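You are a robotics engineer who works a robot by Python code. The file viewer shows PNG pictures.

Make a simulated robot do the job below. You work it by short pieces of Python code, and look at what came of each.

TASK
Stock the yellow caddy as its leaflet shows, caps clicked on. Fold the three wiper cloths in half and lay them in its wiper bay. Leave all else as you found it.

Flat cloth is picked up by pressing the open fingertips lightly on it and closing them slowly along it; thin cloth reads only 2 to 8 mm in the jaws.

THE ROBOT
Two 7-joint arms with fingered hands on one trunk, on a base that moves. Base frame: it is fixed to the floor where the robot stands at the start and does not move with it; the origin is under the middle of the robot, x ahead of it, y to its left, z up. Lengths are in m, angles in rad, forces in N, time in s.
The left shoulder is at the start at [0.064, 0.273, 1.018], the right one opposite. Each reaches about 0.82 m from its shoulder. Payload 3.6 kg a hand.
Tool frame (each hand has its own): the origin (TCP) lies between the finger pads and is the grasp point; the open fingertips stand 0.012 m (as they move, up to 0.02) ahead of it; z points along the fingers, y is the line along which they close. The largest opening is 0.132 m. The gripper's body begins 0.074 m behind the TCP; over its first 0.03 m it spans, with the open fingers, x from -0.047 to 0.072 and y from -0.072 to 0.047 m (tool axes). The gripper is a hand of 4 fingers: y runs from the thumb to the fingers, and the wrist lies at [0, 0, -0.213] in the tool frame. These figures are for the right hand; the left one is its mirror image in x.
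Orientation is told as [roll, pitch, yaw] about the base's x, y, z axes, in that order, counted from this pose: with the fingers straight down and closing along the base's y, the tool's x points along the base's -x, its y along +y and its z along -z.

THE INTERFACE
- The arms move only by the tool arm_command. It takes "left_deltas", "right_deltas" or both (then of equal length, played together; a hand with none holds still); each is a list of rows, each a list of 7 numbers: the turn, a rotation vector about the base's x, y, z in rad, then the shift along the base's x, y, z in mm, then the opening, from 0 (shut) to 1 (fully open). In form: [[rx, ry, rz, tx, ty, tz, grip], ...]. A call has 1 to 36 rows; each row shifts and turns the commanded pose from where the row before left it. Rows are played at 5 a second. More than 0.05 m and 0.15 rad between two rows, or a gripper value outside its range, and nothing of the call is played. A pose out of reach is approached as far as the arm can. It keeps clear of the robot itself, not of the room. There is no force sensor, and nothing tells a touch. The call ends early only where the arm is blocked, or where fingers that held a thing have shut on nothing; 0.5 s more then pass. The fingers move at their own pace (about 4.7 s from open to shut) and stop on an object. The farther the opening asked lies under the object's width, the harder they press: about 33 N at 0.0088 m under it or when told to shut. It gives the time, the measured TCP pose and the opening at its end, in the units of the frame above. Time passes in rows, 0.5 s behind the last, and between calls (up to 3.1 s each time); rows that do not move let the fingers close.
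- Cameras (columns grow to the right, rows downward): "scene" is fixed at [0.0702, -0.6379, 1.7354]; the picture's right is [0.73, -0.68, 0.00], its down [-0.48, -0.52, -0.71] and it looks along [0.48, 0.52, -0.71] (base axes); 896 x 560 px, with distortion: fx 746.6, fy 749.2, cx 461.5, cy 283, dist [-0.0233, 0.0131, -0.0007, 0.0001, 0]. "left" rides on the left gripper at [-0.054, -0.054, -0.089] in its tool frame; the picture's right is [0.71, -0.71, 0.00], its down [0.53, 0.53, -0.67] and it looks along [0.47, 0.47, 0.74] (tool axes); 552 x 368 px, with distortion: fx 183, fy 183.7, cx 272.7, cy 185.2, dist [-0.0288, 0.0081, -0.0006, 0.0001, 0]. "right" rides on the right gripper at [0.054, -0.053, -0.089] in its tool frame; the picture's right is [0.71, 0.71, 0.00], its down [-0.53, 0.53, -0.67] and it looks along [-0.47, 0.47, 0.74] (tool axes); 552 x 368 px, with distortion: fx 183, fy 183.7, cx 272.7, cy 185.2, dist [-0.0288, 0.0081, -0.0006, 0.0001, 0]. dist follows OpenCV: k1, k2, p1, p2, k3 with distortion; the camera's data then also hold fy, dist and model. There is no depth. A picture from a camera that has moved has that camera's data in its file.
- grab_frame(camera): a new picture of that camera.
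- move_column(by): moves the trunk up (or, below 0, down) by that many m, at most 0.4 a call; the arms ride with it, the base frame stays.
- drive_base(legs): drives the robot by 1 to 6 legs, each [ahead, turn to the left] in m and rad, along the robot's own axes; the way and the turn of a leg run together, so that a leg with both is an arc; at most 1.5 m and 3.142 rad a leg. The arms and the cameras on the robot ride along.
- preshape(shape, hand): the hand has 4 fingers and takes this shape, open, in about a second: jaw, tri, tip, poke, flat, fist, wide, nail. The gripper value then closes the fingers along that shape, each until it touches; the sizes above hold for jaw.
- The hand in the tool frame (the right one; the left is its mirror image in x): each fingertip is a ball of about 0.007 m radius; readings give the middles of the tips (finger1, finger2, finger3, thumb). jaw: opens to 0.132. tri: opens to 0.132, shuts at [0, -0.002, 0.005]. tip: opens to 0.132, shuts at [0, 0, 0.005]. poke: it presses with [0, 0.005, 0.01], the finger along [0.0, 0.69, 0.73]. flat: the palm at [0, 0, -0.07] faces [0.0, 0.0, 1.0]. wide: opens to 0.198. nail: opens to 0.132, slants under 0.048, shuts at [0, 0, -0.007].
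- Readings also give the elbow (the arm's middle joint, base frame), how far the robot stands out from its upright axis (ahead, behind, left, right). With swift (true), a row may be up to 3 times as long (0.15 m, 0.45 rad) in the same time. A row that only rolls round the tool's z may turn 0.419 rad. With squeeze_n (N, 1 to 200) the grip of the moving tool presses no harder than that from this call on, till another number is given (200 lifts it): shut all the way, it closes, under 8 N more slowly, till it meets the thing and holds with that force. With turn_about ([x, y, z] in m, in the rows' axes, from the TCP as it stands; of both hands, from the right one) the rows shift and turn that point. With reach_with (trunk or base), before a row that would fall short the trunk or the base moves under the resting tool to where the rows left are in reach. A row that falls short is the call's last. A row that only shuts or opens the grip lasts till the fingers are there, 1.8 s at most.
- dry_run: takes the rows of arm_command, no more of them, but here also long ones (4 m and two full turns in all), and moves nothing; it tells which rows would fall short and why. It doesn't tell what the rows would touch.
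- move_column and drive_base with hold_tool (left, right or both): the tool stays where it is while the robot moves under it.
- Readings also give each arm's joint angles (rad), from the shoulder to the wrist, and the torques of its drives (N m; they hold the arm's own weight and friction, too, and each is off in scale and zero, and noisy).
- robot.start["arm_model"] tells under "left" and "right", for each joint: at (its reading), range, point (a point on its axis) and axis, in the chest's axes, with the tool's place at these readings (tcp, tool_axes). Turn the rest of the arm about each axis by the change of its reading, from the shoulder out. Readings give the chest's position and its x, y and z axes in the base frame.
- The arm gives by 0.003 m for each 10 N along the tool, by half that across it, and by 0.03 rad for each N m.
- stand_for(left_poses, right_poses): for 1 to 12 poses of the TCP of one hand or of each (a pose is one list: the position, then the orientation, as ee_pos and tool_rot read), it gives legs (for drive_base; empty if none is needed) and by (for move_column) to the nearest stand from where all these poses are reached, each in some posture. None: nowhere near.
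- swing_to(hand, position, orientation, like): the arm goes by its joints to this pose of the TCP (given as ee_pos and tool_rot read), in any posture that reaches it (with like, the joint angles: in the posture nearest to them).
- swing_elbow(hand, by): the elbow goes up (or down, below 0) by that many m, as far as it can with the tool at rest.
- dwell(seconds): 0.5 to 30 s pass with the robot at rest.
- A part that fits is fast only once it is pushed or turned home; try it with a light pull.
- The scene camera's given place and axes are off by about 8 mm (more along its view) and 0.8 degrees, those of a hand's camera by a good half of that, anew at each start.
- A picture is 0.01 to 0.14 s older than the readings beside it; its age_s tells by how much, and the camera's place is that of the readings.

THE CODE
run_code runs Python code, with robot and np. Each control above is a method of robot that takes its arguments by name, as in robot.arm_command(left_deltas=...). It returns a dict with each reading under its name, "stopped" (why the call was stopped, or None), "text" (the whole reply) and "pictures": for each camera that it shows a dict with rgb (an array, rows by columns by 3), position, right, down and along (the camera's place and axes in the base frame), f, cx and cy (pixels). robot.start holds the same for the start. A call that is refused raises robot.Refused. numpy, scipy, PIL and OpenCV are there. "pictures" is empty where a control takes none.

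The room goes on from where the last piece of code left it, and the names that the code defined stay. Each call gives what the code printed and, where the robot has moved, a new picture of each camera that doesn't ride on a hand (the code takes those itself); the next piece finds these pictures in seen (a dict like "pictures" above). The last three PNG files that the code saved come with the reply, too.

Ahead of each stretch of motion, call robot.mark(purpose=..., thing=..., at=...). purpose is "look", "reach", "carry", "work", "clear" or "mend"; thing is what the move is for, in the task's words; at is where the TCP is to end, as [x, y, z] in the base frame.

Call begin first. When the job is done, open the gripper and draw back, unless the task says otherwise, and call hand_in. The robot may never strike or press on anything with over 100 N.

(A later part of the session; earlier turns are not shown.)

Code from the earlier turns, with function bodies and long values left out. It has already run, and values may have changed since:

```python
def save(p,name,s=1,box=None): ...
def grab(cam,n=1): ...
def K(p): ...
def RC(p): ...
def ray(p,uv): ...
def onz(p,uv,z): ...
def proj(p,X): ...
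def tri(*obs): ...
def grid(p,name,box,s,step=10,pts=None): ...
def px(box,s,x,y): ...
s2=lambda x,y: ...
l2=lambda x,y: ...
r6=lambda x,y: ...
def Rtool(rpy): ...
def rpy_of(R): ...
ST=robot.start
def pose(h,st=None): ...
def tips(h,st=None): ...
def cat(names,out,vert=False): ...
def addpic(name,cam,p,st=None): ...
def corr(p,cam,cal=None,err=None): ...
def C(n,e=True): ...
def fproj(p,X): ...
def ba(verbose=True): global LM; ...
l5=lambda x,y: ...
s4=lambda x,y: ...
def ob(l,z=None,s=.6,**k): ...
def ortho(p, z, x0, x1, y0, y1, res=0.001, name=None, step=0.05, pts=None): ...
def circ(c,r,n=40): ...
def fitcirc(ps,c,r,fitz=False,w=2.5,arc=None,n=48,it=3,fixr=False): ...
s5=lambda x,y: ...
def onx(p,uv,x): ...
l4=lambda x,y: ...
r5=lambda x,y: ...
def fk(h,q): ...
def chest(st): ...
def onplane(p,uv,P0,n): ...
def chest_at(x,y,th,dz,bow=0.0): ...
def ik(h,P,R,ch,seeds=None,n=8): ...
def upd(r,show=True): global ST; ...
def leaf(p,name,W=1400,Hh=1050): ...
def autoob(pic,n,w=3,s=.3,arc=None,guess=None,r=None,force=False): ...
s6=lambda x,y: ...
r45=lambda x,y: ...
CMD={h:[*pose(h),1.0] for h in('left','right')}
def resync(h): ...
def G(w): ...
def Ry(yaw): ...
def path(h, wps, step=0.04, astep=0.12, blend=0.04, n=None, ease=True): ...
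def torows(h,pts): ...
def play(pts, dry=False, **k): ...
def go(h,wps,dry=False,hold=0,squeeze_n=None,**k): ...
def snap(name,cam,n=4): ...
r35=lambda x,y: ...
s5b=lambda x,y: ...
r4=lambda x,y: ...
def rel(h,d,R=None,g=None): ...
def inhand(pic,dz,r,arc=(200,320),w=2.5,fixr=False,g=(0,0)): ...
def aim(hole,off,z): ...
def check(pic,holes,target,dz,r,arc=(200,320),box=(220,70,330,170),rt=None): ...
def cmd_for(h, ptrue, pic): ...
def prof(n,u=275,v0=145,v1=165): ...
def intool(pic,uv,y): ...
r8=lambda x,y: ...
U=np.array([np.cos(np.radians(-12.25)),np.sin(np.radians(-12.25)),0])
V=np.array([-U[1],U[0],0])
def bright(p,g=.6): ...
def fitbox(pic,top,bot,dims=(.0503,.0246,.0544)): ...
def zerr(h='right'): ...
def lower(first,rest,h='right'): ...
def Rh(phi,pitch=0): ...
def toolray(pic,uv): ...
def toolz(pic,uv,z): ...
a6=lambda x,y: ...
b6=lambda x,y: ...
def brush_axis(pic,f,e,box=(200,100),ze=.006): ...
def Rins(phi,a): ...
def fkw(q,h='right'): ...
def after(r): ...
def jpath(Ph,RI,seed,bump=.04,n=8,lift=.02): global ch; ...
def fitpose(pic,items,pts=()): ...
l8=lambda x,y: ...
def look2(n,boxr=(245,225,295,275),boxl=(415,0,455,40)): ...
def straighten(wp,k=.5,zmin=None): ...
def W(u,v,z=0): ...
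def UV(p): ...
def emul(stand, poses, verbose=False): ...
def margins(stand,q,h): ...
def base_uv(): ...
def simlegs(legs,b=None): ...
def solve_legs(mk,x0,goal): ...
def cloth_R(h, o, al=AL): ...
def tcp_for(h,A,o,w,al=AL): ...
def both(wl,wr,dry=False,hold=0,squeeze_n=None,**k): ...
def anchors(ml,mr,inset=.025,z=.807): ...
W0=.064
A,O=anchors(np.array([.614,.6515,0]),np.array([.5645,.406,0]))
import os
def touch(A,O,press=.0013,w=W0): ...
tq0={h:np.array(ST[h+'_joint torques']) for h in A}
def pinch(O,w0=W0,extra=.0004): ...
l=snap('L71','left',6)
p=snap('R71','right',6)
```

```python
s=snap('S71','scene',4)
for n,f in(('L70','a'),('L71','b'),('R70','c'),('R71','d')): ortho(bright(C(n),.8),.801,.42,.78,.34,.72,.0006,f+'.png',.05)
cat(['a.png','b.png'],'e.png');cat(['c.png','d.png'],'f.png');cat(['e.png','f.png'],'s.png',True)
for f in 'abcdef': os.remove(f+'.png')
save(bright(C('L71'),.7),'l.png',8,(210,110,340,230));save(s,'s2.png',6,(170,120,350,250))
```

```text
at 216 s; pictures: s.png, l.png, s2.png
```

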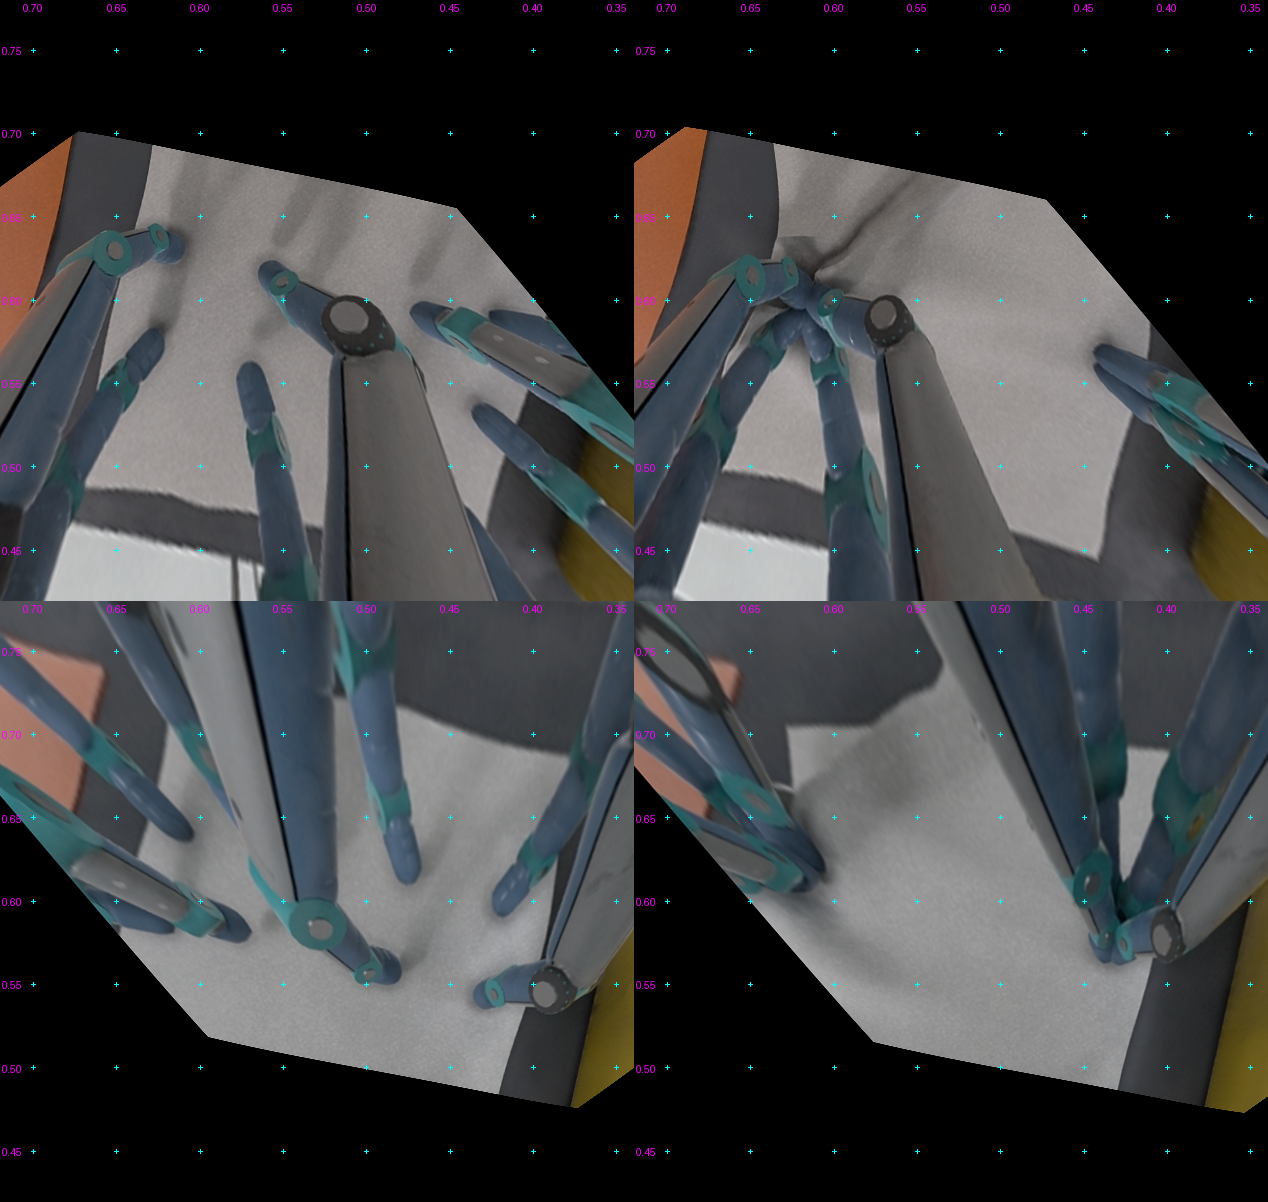

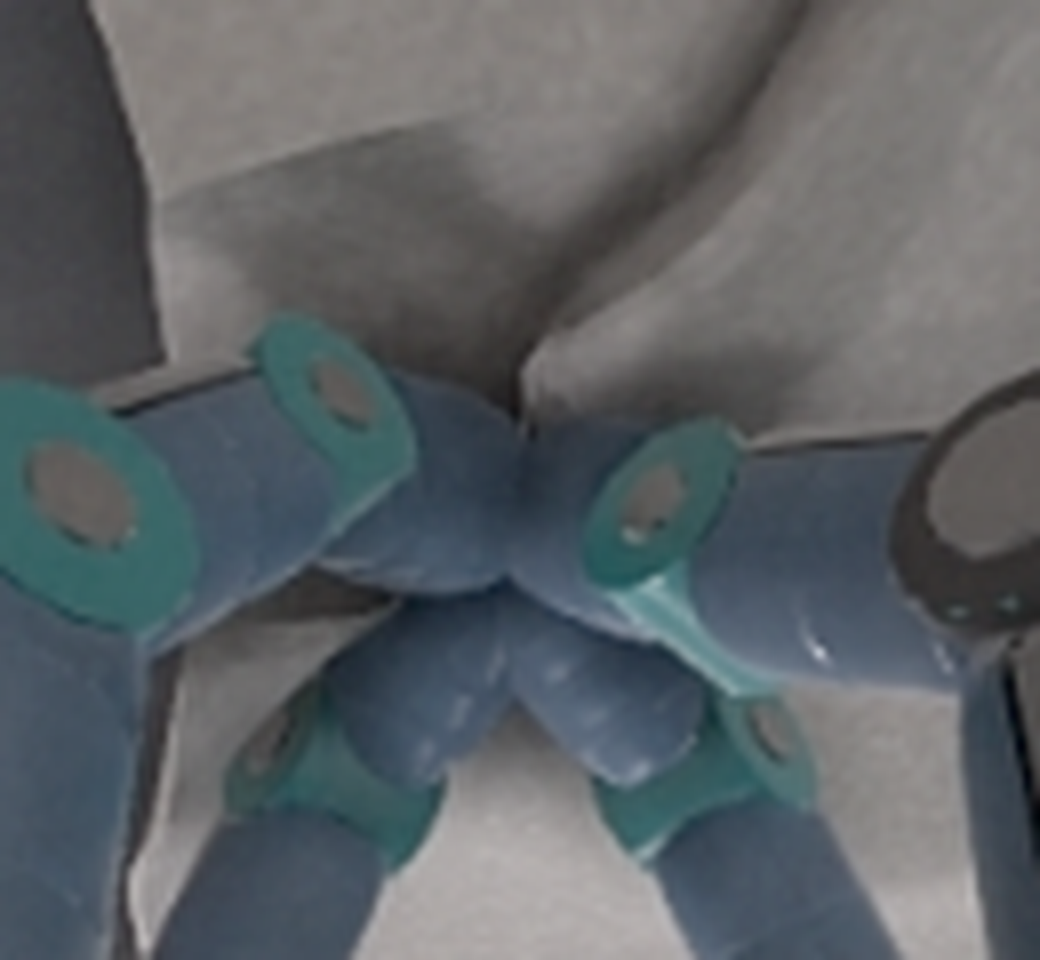

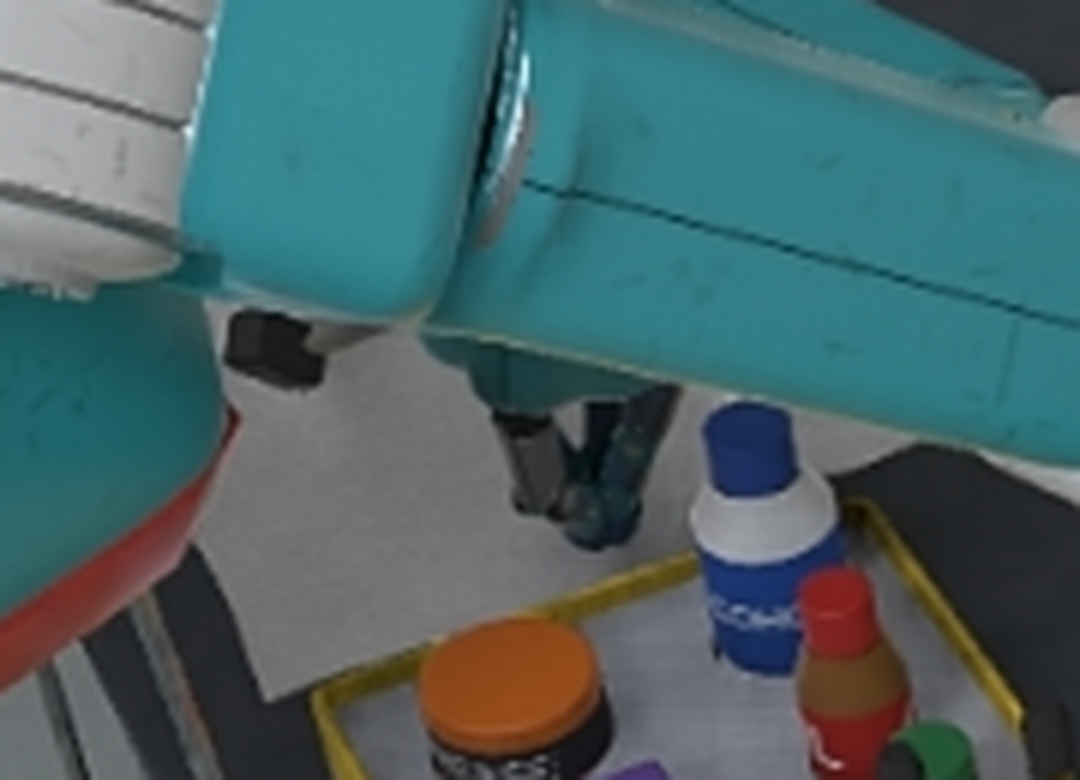

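```python
ps=snap('m0s','scene');pl=snap('m0l','left');pr=snap('m0r','right')
save(ps,'s.png',1.5);save(pl,'l.png',2);save(pr,'r.png',2)
```

```text
at 220 s; pictures: s.png, l.png, r.png
```

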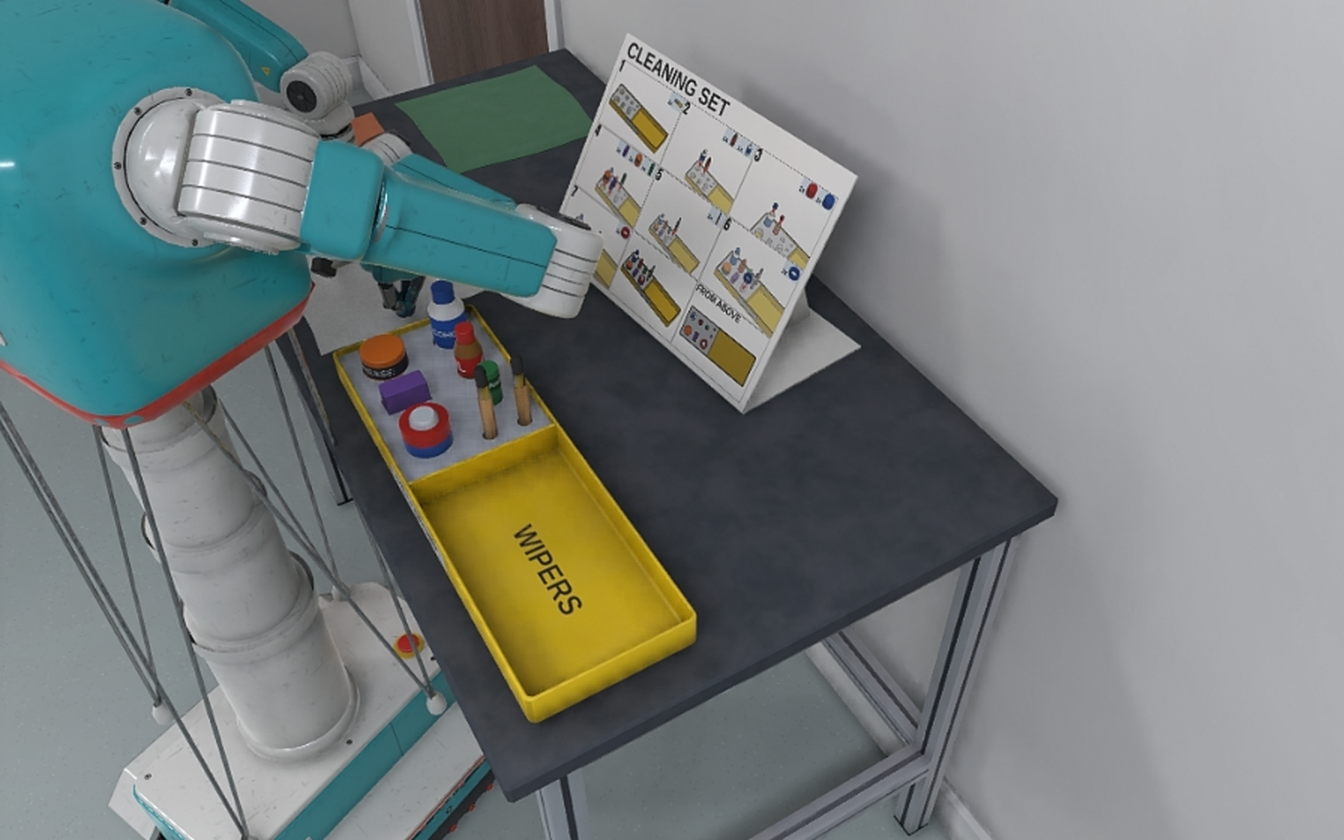

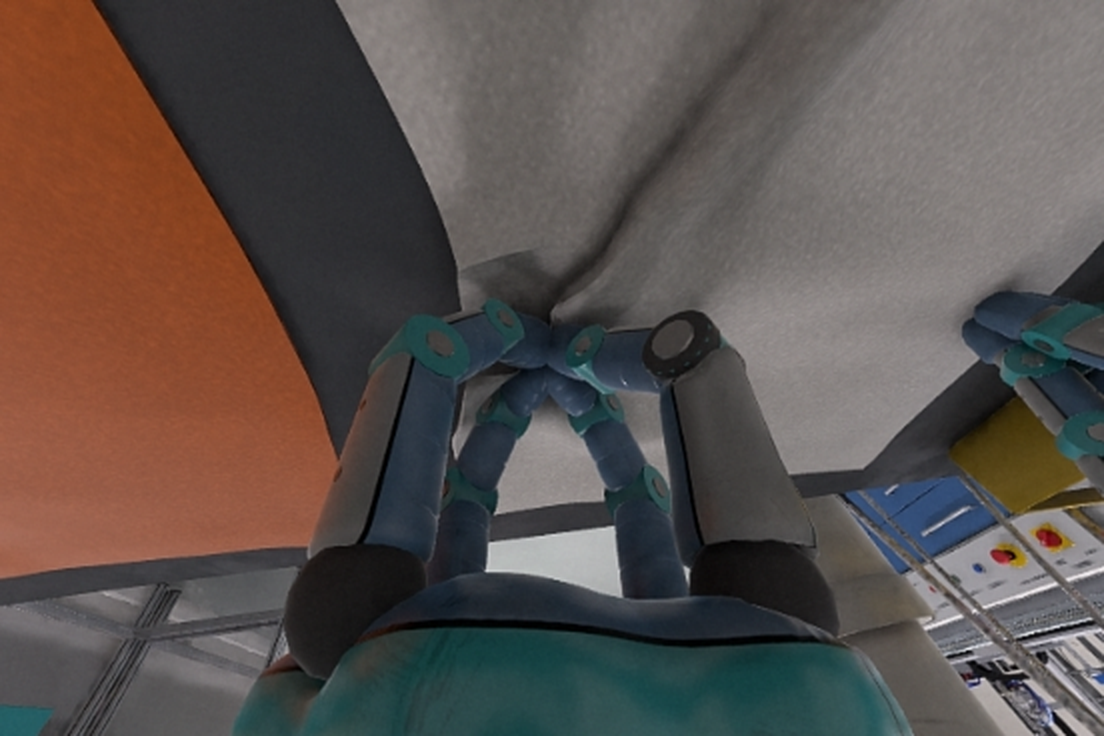

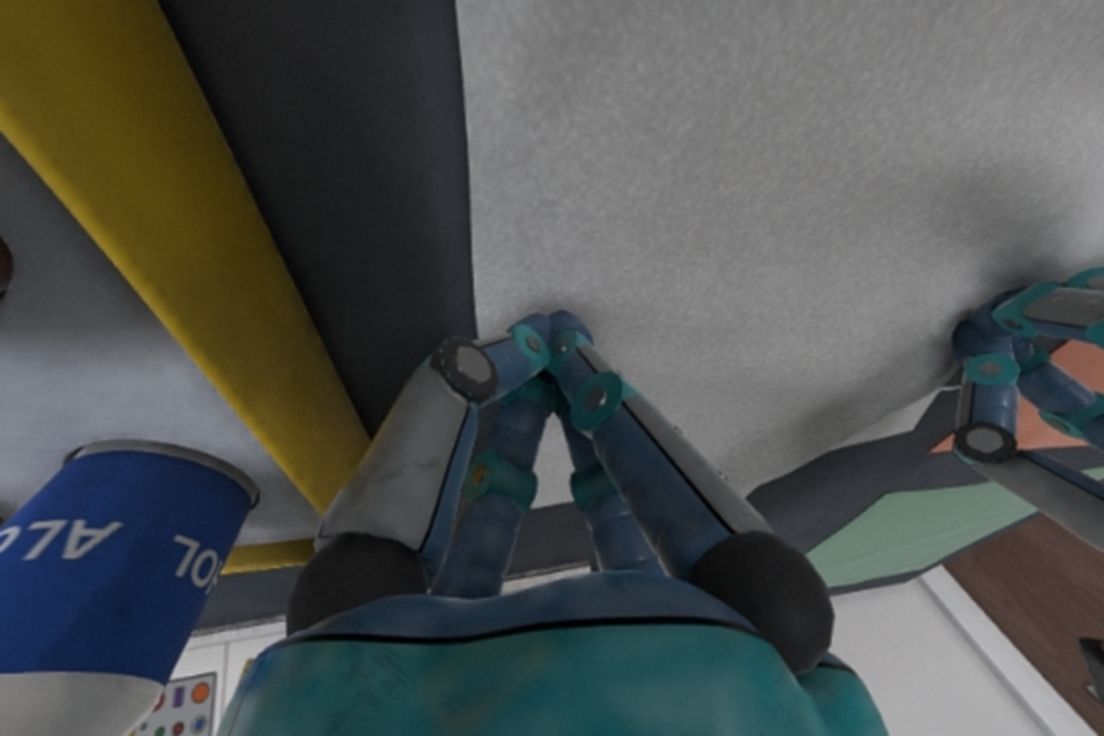

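```python
ortho(pr,.800,.40,.80,.33,.73,.0005,'r.png');ortho(pl,.800,.40,.80,.33,.73,.0005,'l.png')
```

```text
at 220 s; pictures: r.png, l.png
```

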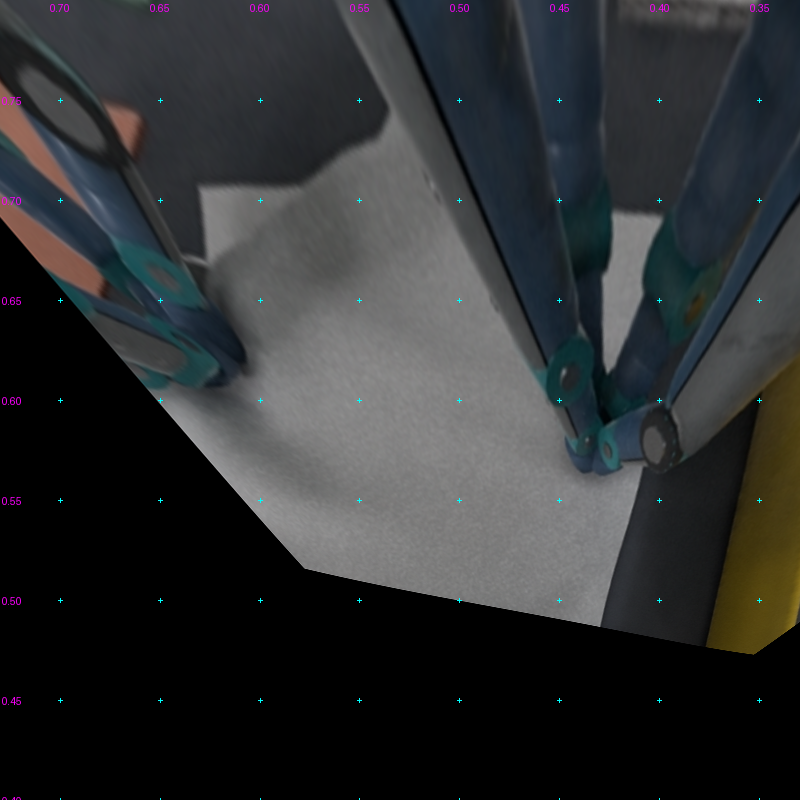

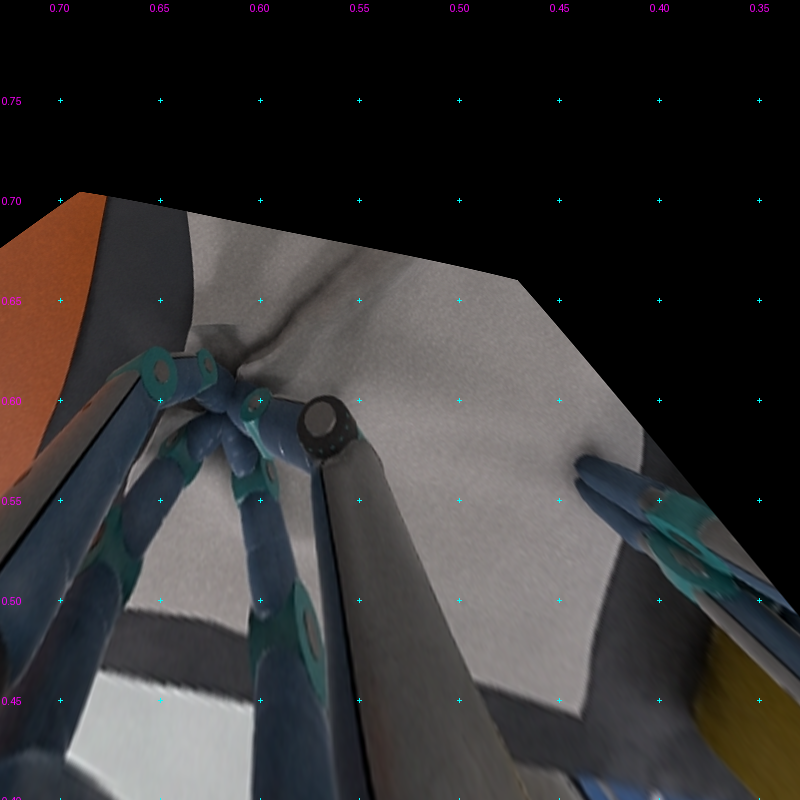

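```python
h='right'
A['right']=np.array([.574,.438,.807])
T,R=tcp_for(h,A[h],O[h],W0);print(T)
robot.mark(purpose='mend',thing='white wiper cloth',at=T.tolist())
p0=CMD[h][0]
pts=path(h,[(p0+[0,0,.006],R,G(.006))],n=1)
pts+=[((p0+[0,0,.006])*(1-f)+f*np.array([T[0],T[1],.8205]),R,G(.006+f*(W0-.006))) for f in np.linspace(0,1,11)[1:]]
play({h:pts})
print(ST['right_fingertips'],zerr(h))
e0=zerr(h)
play({h:path(h,[(np.array([T[0],T[1],.8158-.003]),R)],n=3)})
print(ST['right_fingertips'],zerr(h)-e0, tips(h))
pr=snap('m1r','right');save(pr,'r.png',2)
```

```text
[0.5793 0.4641 0.8158]
right t 222.6 at [0.5799 0.4639 0.8198] err mm [ 0.6 -0.2 -0.7] rot err [-0.002 -0.003  0.003] w 0.0634 q [ 0.87  0.35 -1.28  1.72  0.86 -1.43  1.09]
[[0.0383, -0.0001, 0.0048], [-0.0012, 0.0378, 0.0051], [-0.0386, 0.0004, 0.0051], [-0.0003, -0.0394, 0.0047]] -0.0007000000000000339
right t 223.7 at [0.5791 0.4643 0.8156] err mm [-0.2  0.2  2.8] rot err [-0.006 -0.001  0.004] w 0.064 q [ 0.87  0.34 -1.29  1.71  0.86 -1.42  1.09]
[[0.0391, -0.0007, 0.005], [-0.0012, 0.0378, 0.0051], [-0.0385, -0.0001, 0.0052], [-0.0003, -0.0394, 0.0047]] 0.0035000000000000586 [[0.5568 0.4968 0.8142]
 [0.6113 0.4848 0.814 ]
 [0.6006 0.4332 0.8069]
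 [0.5467 0.443  0.8072]]
at 224 s; pictures: scene, r.png
```

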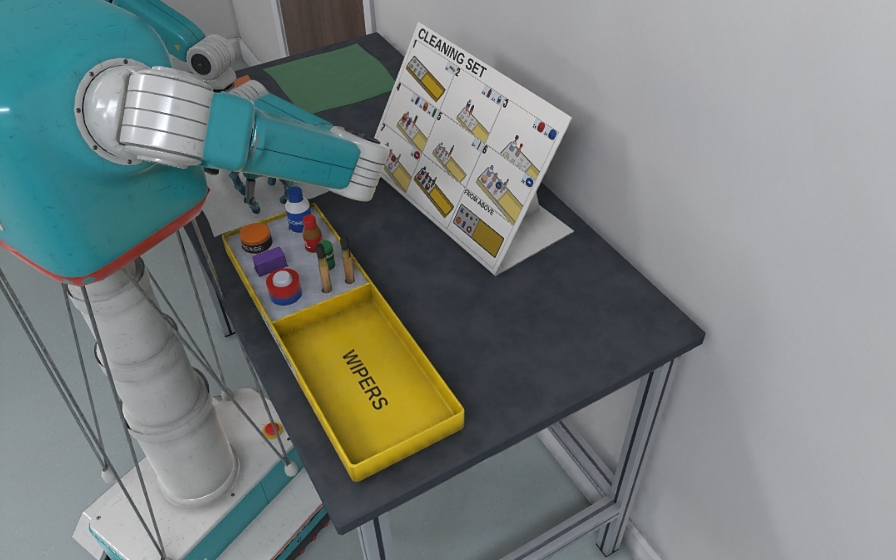

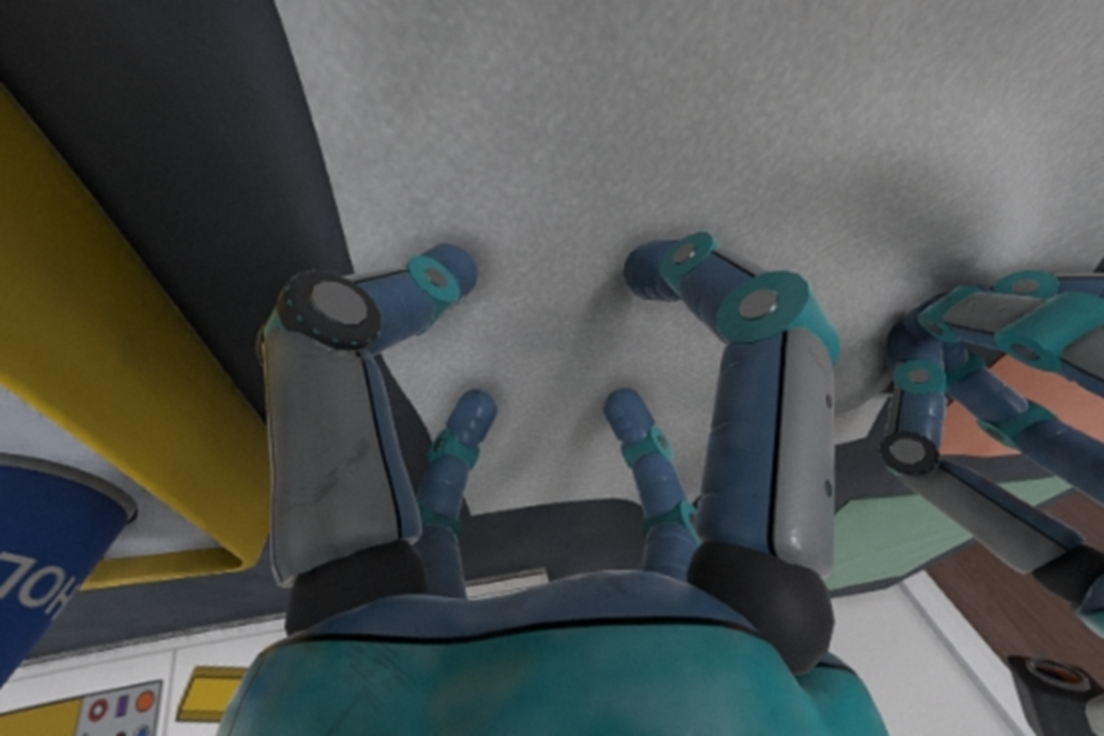

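```python
pl=snap('m1l','left')
ortho(pr,.800,.40,.80,.33,.73,.0005,'r.png',pts=tips('right'));ortho(pl,.800,.40,.80,.33,.73,.0005,'l.png',pts=tips('right'));print(ST['left_gripper_width'],ST['left_fingertips'])
```

```text
0.0176 [[-0.0072, 0.0, 0.0005], [0.0003, 0.0056, -0.0005], [0.0043, 0.0008, -0.0017], [0.0007, -0.0057, 0.0004]]
at 224 s; pictures: r.png, l.png
```

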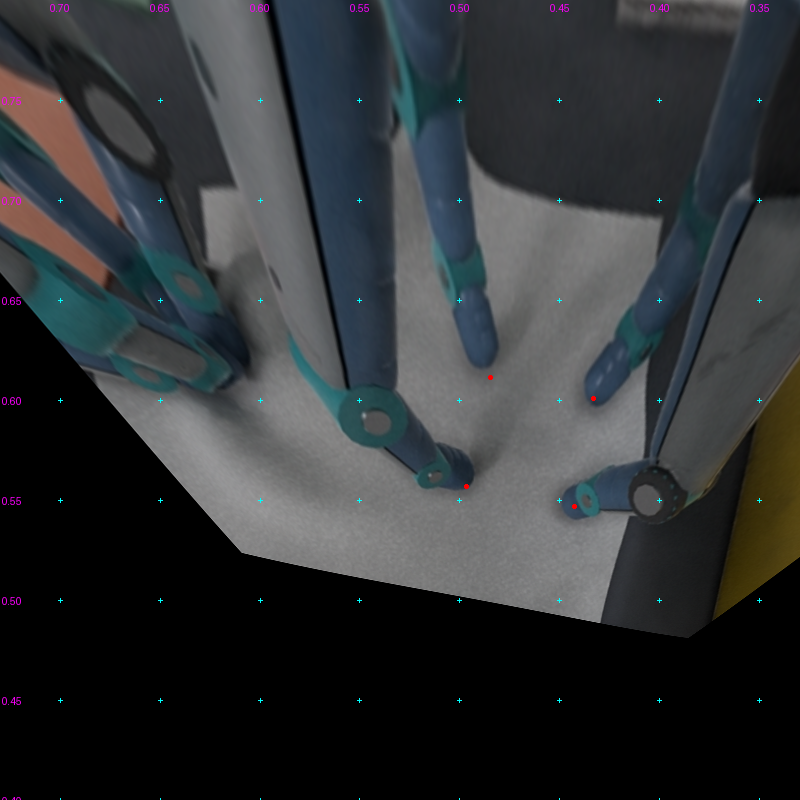

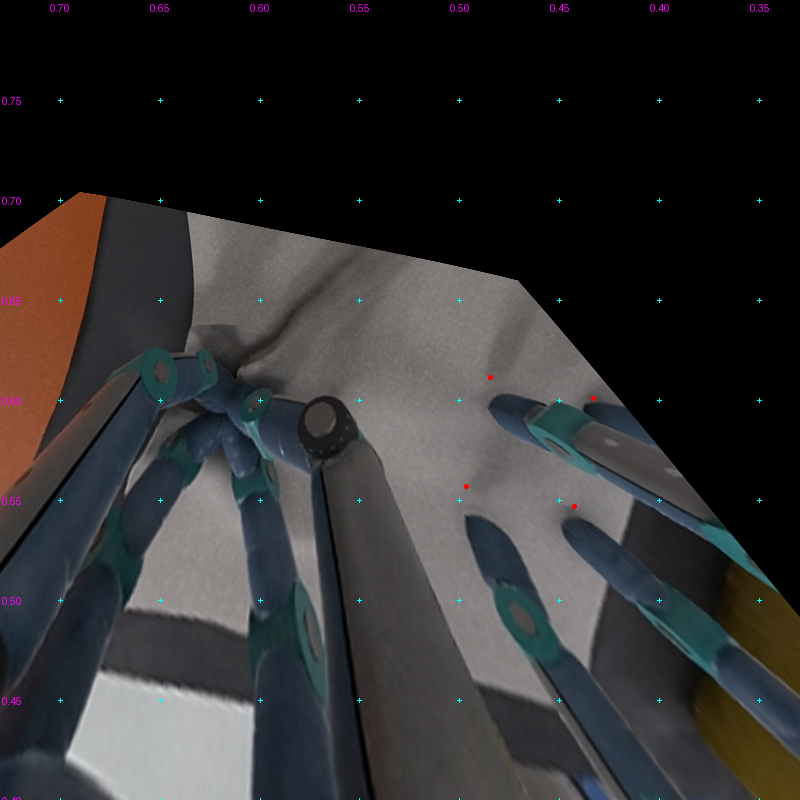

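```python
def pinch2(O,wa,wb,dw=.004,extra=0,sq=40):
    pts={}
    for h in O:
        T0=tcp_for(h,np.zeros(3),O[h],wa)[0];Ac=CMD[h][0]-T0
        ws=list(np.arange(wa-dw,max(wb,.008)-1e-6,-dw))+([0,0] if wb==0 else [])
        pts[h]=[(tcp_for(h,Ac-[0,0,extra*min(1,(i+1)/4)],O[h],w)[0],CMD[h][1],G(w)) for i,w in enumerate(ws)]
    play(pts,squeeze_n=sq)
    for h in O: print(h,ST[h+'_fingertips'],tips(h))
robot.mark(purpose='mend',thing='white wiper cloth',at=[.575,.443,.812])
pinch2({'right':O['right']},.064,.028)
pr=snap('m2r','right');save(pr,'r.png',2);pl=snap('m2l','left');save(pl,'l.png',2)
```

```text
right t 226.1 at [0.5772 0.4517 0.8109] err mm [ 0.4 -0.  -0.1] rot err [-0.003 -0.004  0.003] w 0.0208 q [ 0.84  0.38 -1.29  1.75  0.84 -1.41  1.09]
right [[0.0092, 0.0001, 0.0009], [0.0001, 0.0093, 0.0018], [-0.0076, 0.0003, 0.0016], [0.0006, -0.0116, 0.0022]] [[0.5722 0.4595 0.8109]
 [0.5849 0.4571 0.8101]
 [0.5817 0.4458 0.8086]
 [0.5673 0.4461 0.8076]]
at 226 s; pictures: scene, r.png, l.png
```

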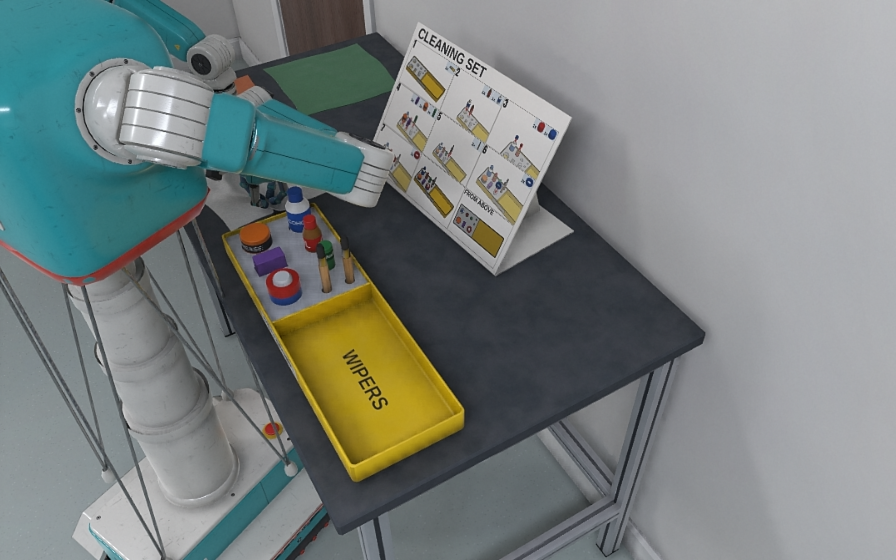

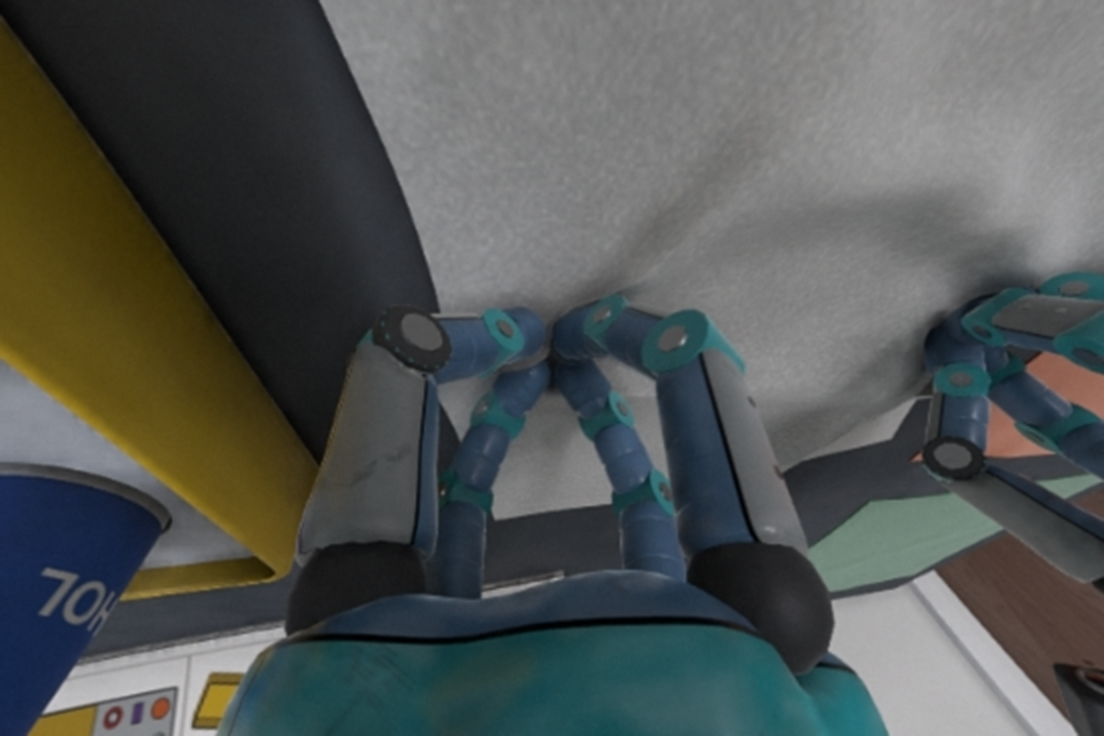

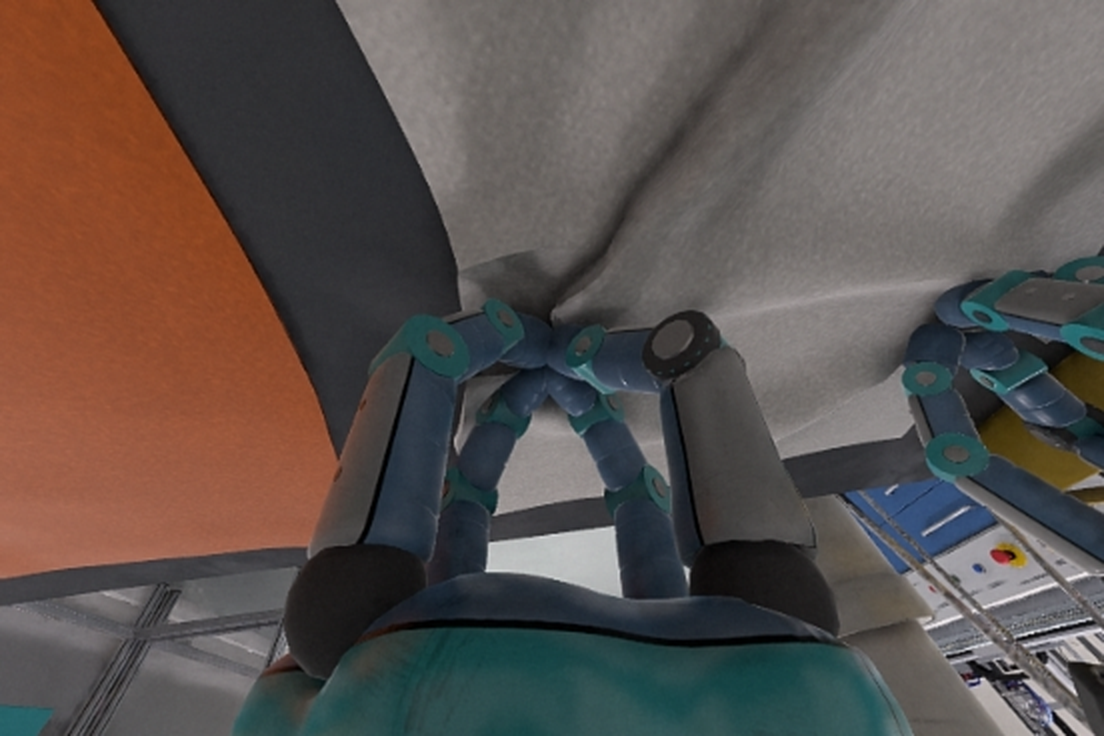

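```python
h='right';p0,R=CMD[h][:2]
d=O[h]*.003+[0,0,-.001]
play({h:[(p0+d*f,R,G(w)) for f,w in[(.3,.02),(.6,.014),(1,.008),(1,0),(1,0)]]},squeeze_n=40)
print(ST['right_fingertips'],tips(h))
pr=snap('m3r','right');save(pr,'r.png',2);pl=snap('m3l','left');save(pl,'l.png',2)
```

```text
right t 227.7 at [0.5762 0.4492 0.8102] err mm [0.  0.4 0.2] rot err [-0.001 -0.003  0.003] w 0.0166 q [ 0.84  0.38 -1.3   1.76  0.84 -1.41  1.09]
[[0.0058, -0.0009, 0.0006], [-0.0001, 0.0044, -0.0007], [-0.0068, -0.0004, 0.0008], [0.0003, -0.0095, 0.0016]] [[0.5722 0.4536 0.8101]
 [0.5799 0.4514 0.8113]
 [0.5797 0.4435 0.8087]
 [0.5682 0.4444 0.8077]]
at 228 s; pictures: scene, r.png, l.png
```

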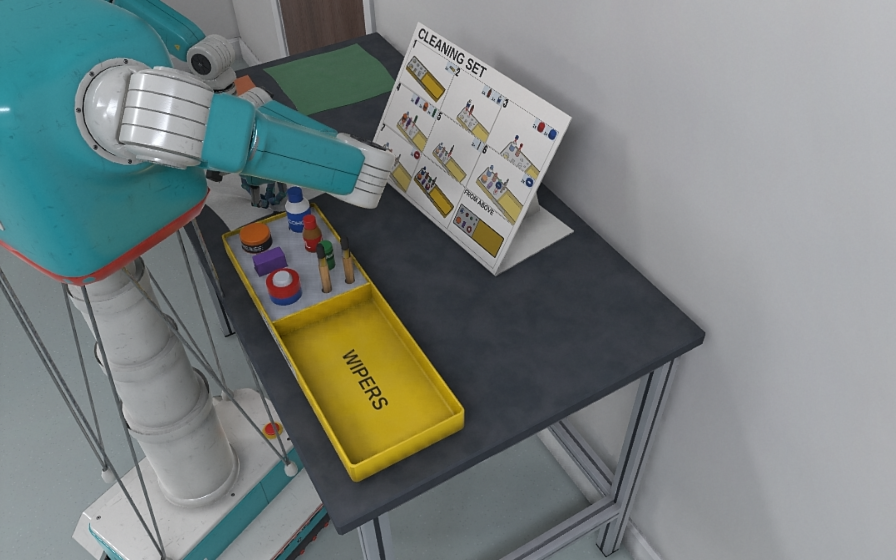

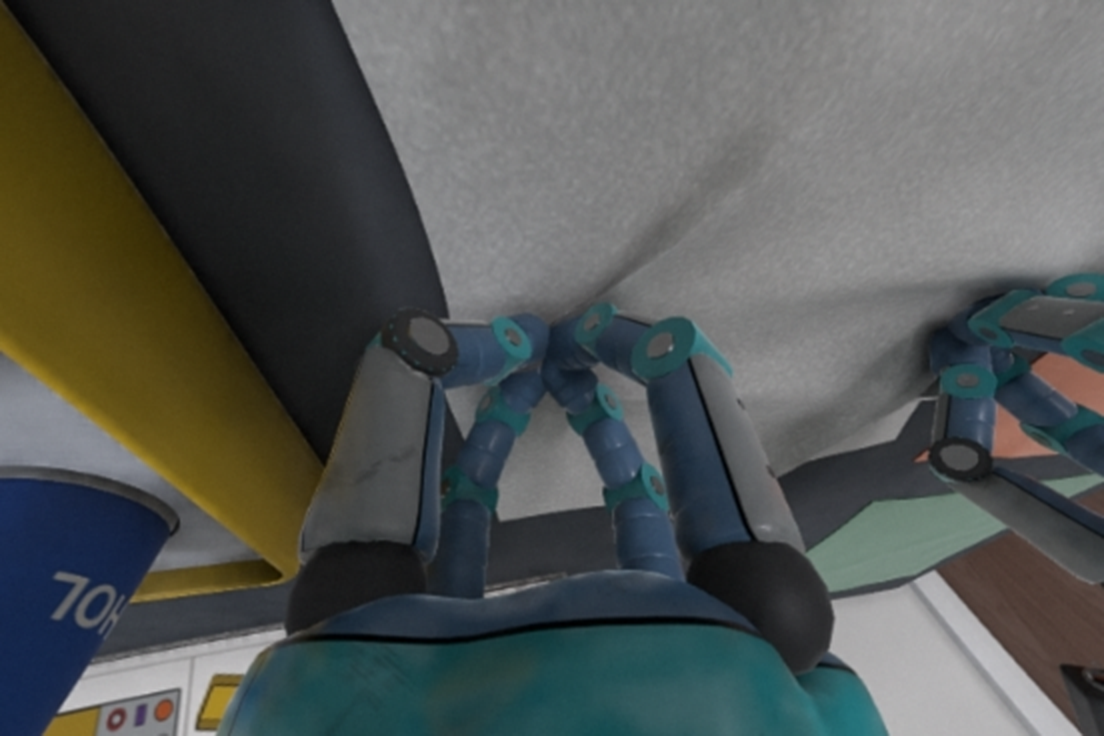

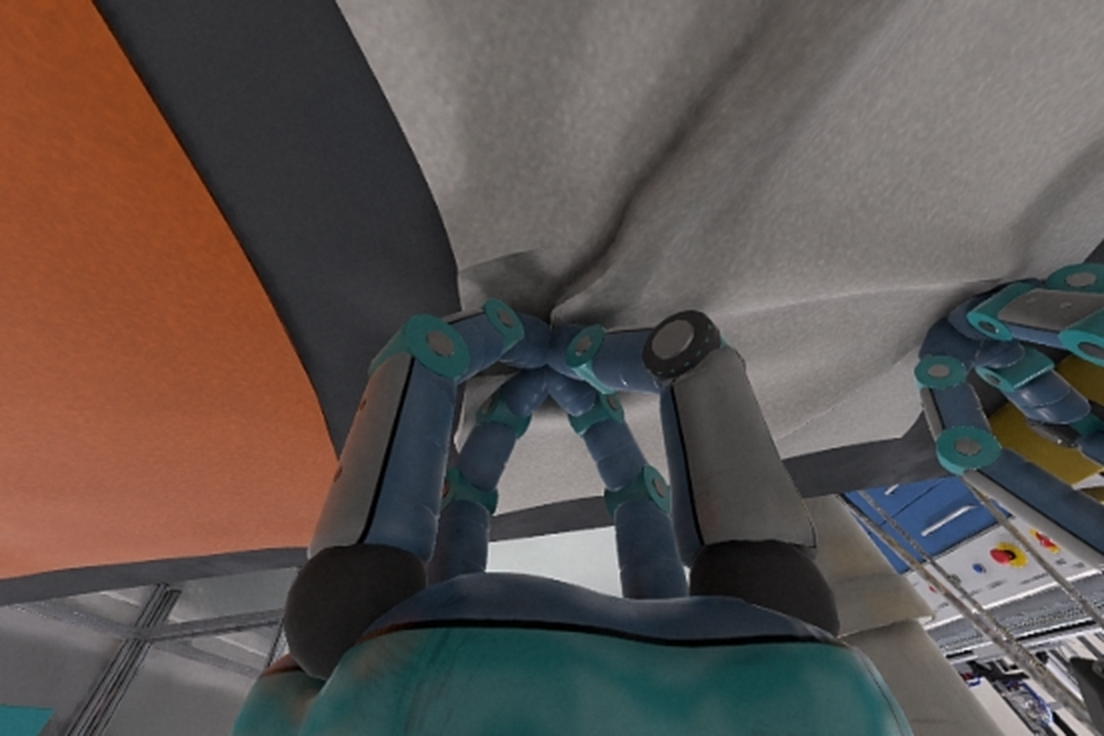

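```python
robot.mark(purpose='work',thing='white wiper cloth',at=(CMD['left'][0]+[0,0,.07]).tolist())
both([rel('left',(0,0,.07))],[rel('right',(0,0,.073))],n=8)
pr=snap('m4r','right');save(pr,'r.png',2);pl=snap('m4l','left');save(pl,'l.png',2)
```

```text
left t 229.8 at [0.607  0.6152 0.8829] err mm [ 0.5  0.3 -0.2] rot err [-0.    -0.     0.001] w 0.0176 q [ 1.3   0.74 -1.6   1.78 -1.68  1.08  0.1 ]
right t 229.8 at [0.5764 0.4489 0.8822] err mm [ 0.2  0.1 -0.8] rot err [-0.001 -0.003  0.002] w 0.0166 q [ 0.92  0.42 -1.2   1.91  0.95 -1.57  1.16]
at 230 s; pictures: scene, r.png, l.png
```

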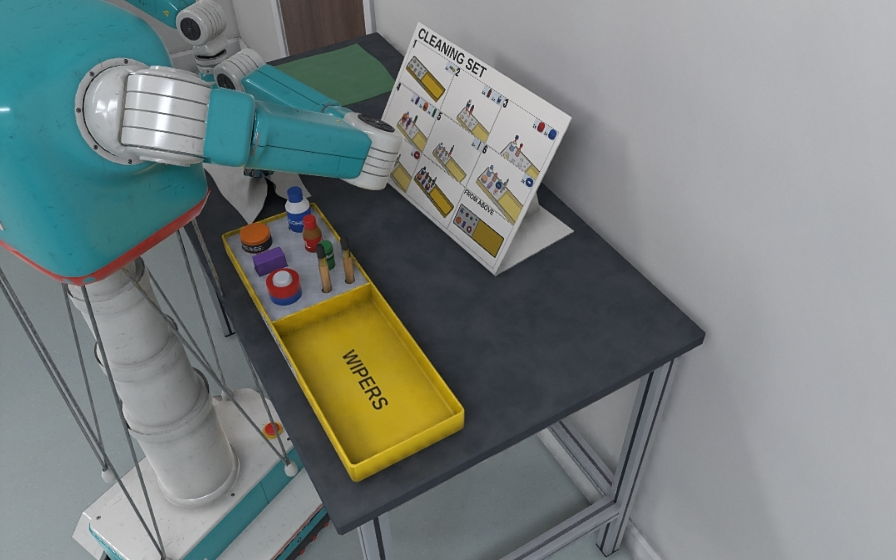

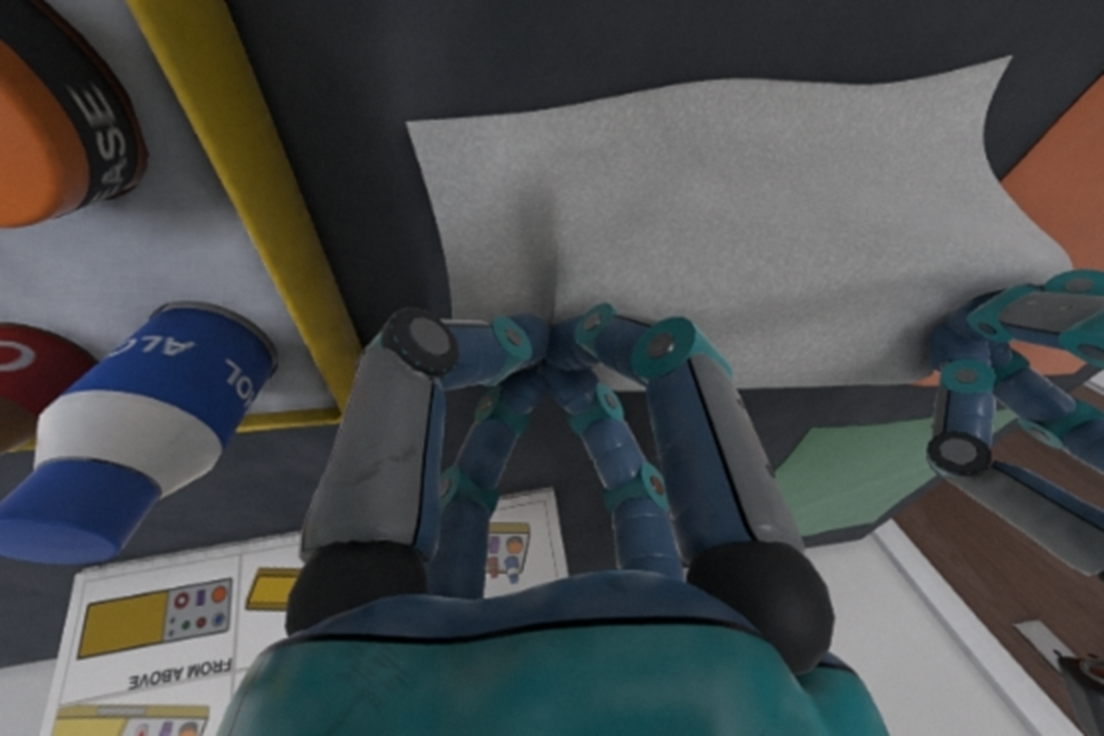

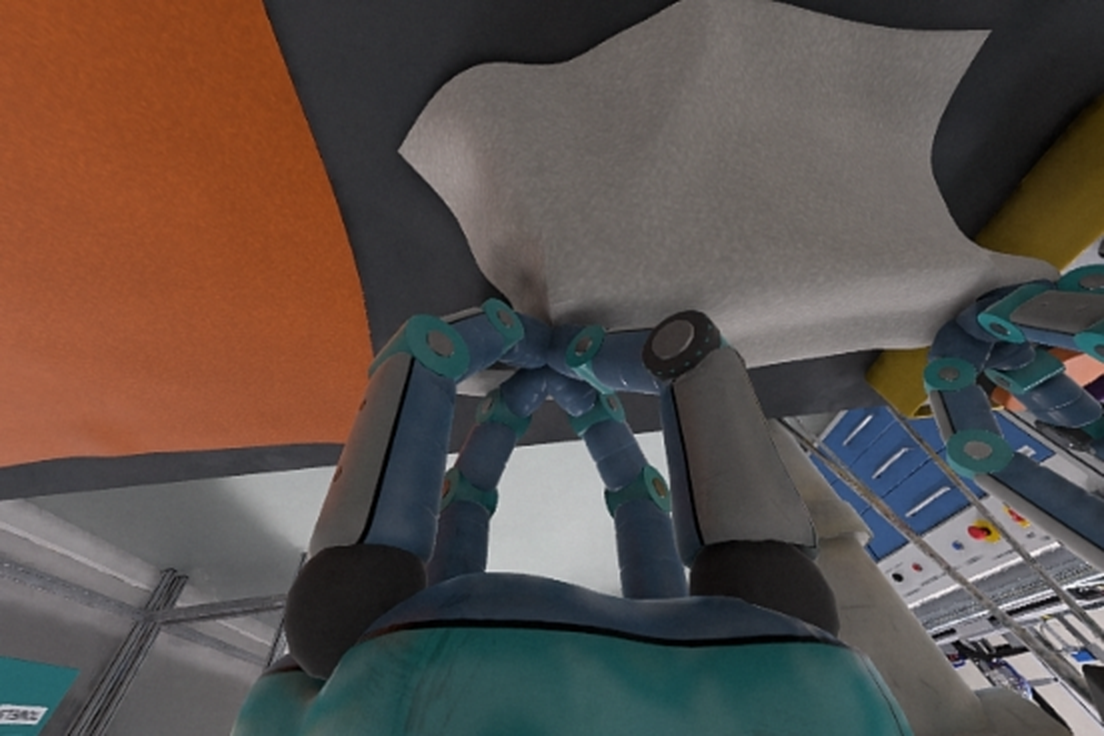

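```python
zl=1.075
wl=[(np.r_[CMD['left'][0][:2],zl],)];wr=[(np.r_[CMD['right'][0][:2],zl],)]
ok=both(wl,wr,dry=True,step=.025)
print(ok)
```

```text
9 ['every row is in reach']
True
at 230 s; pictures: scene
```

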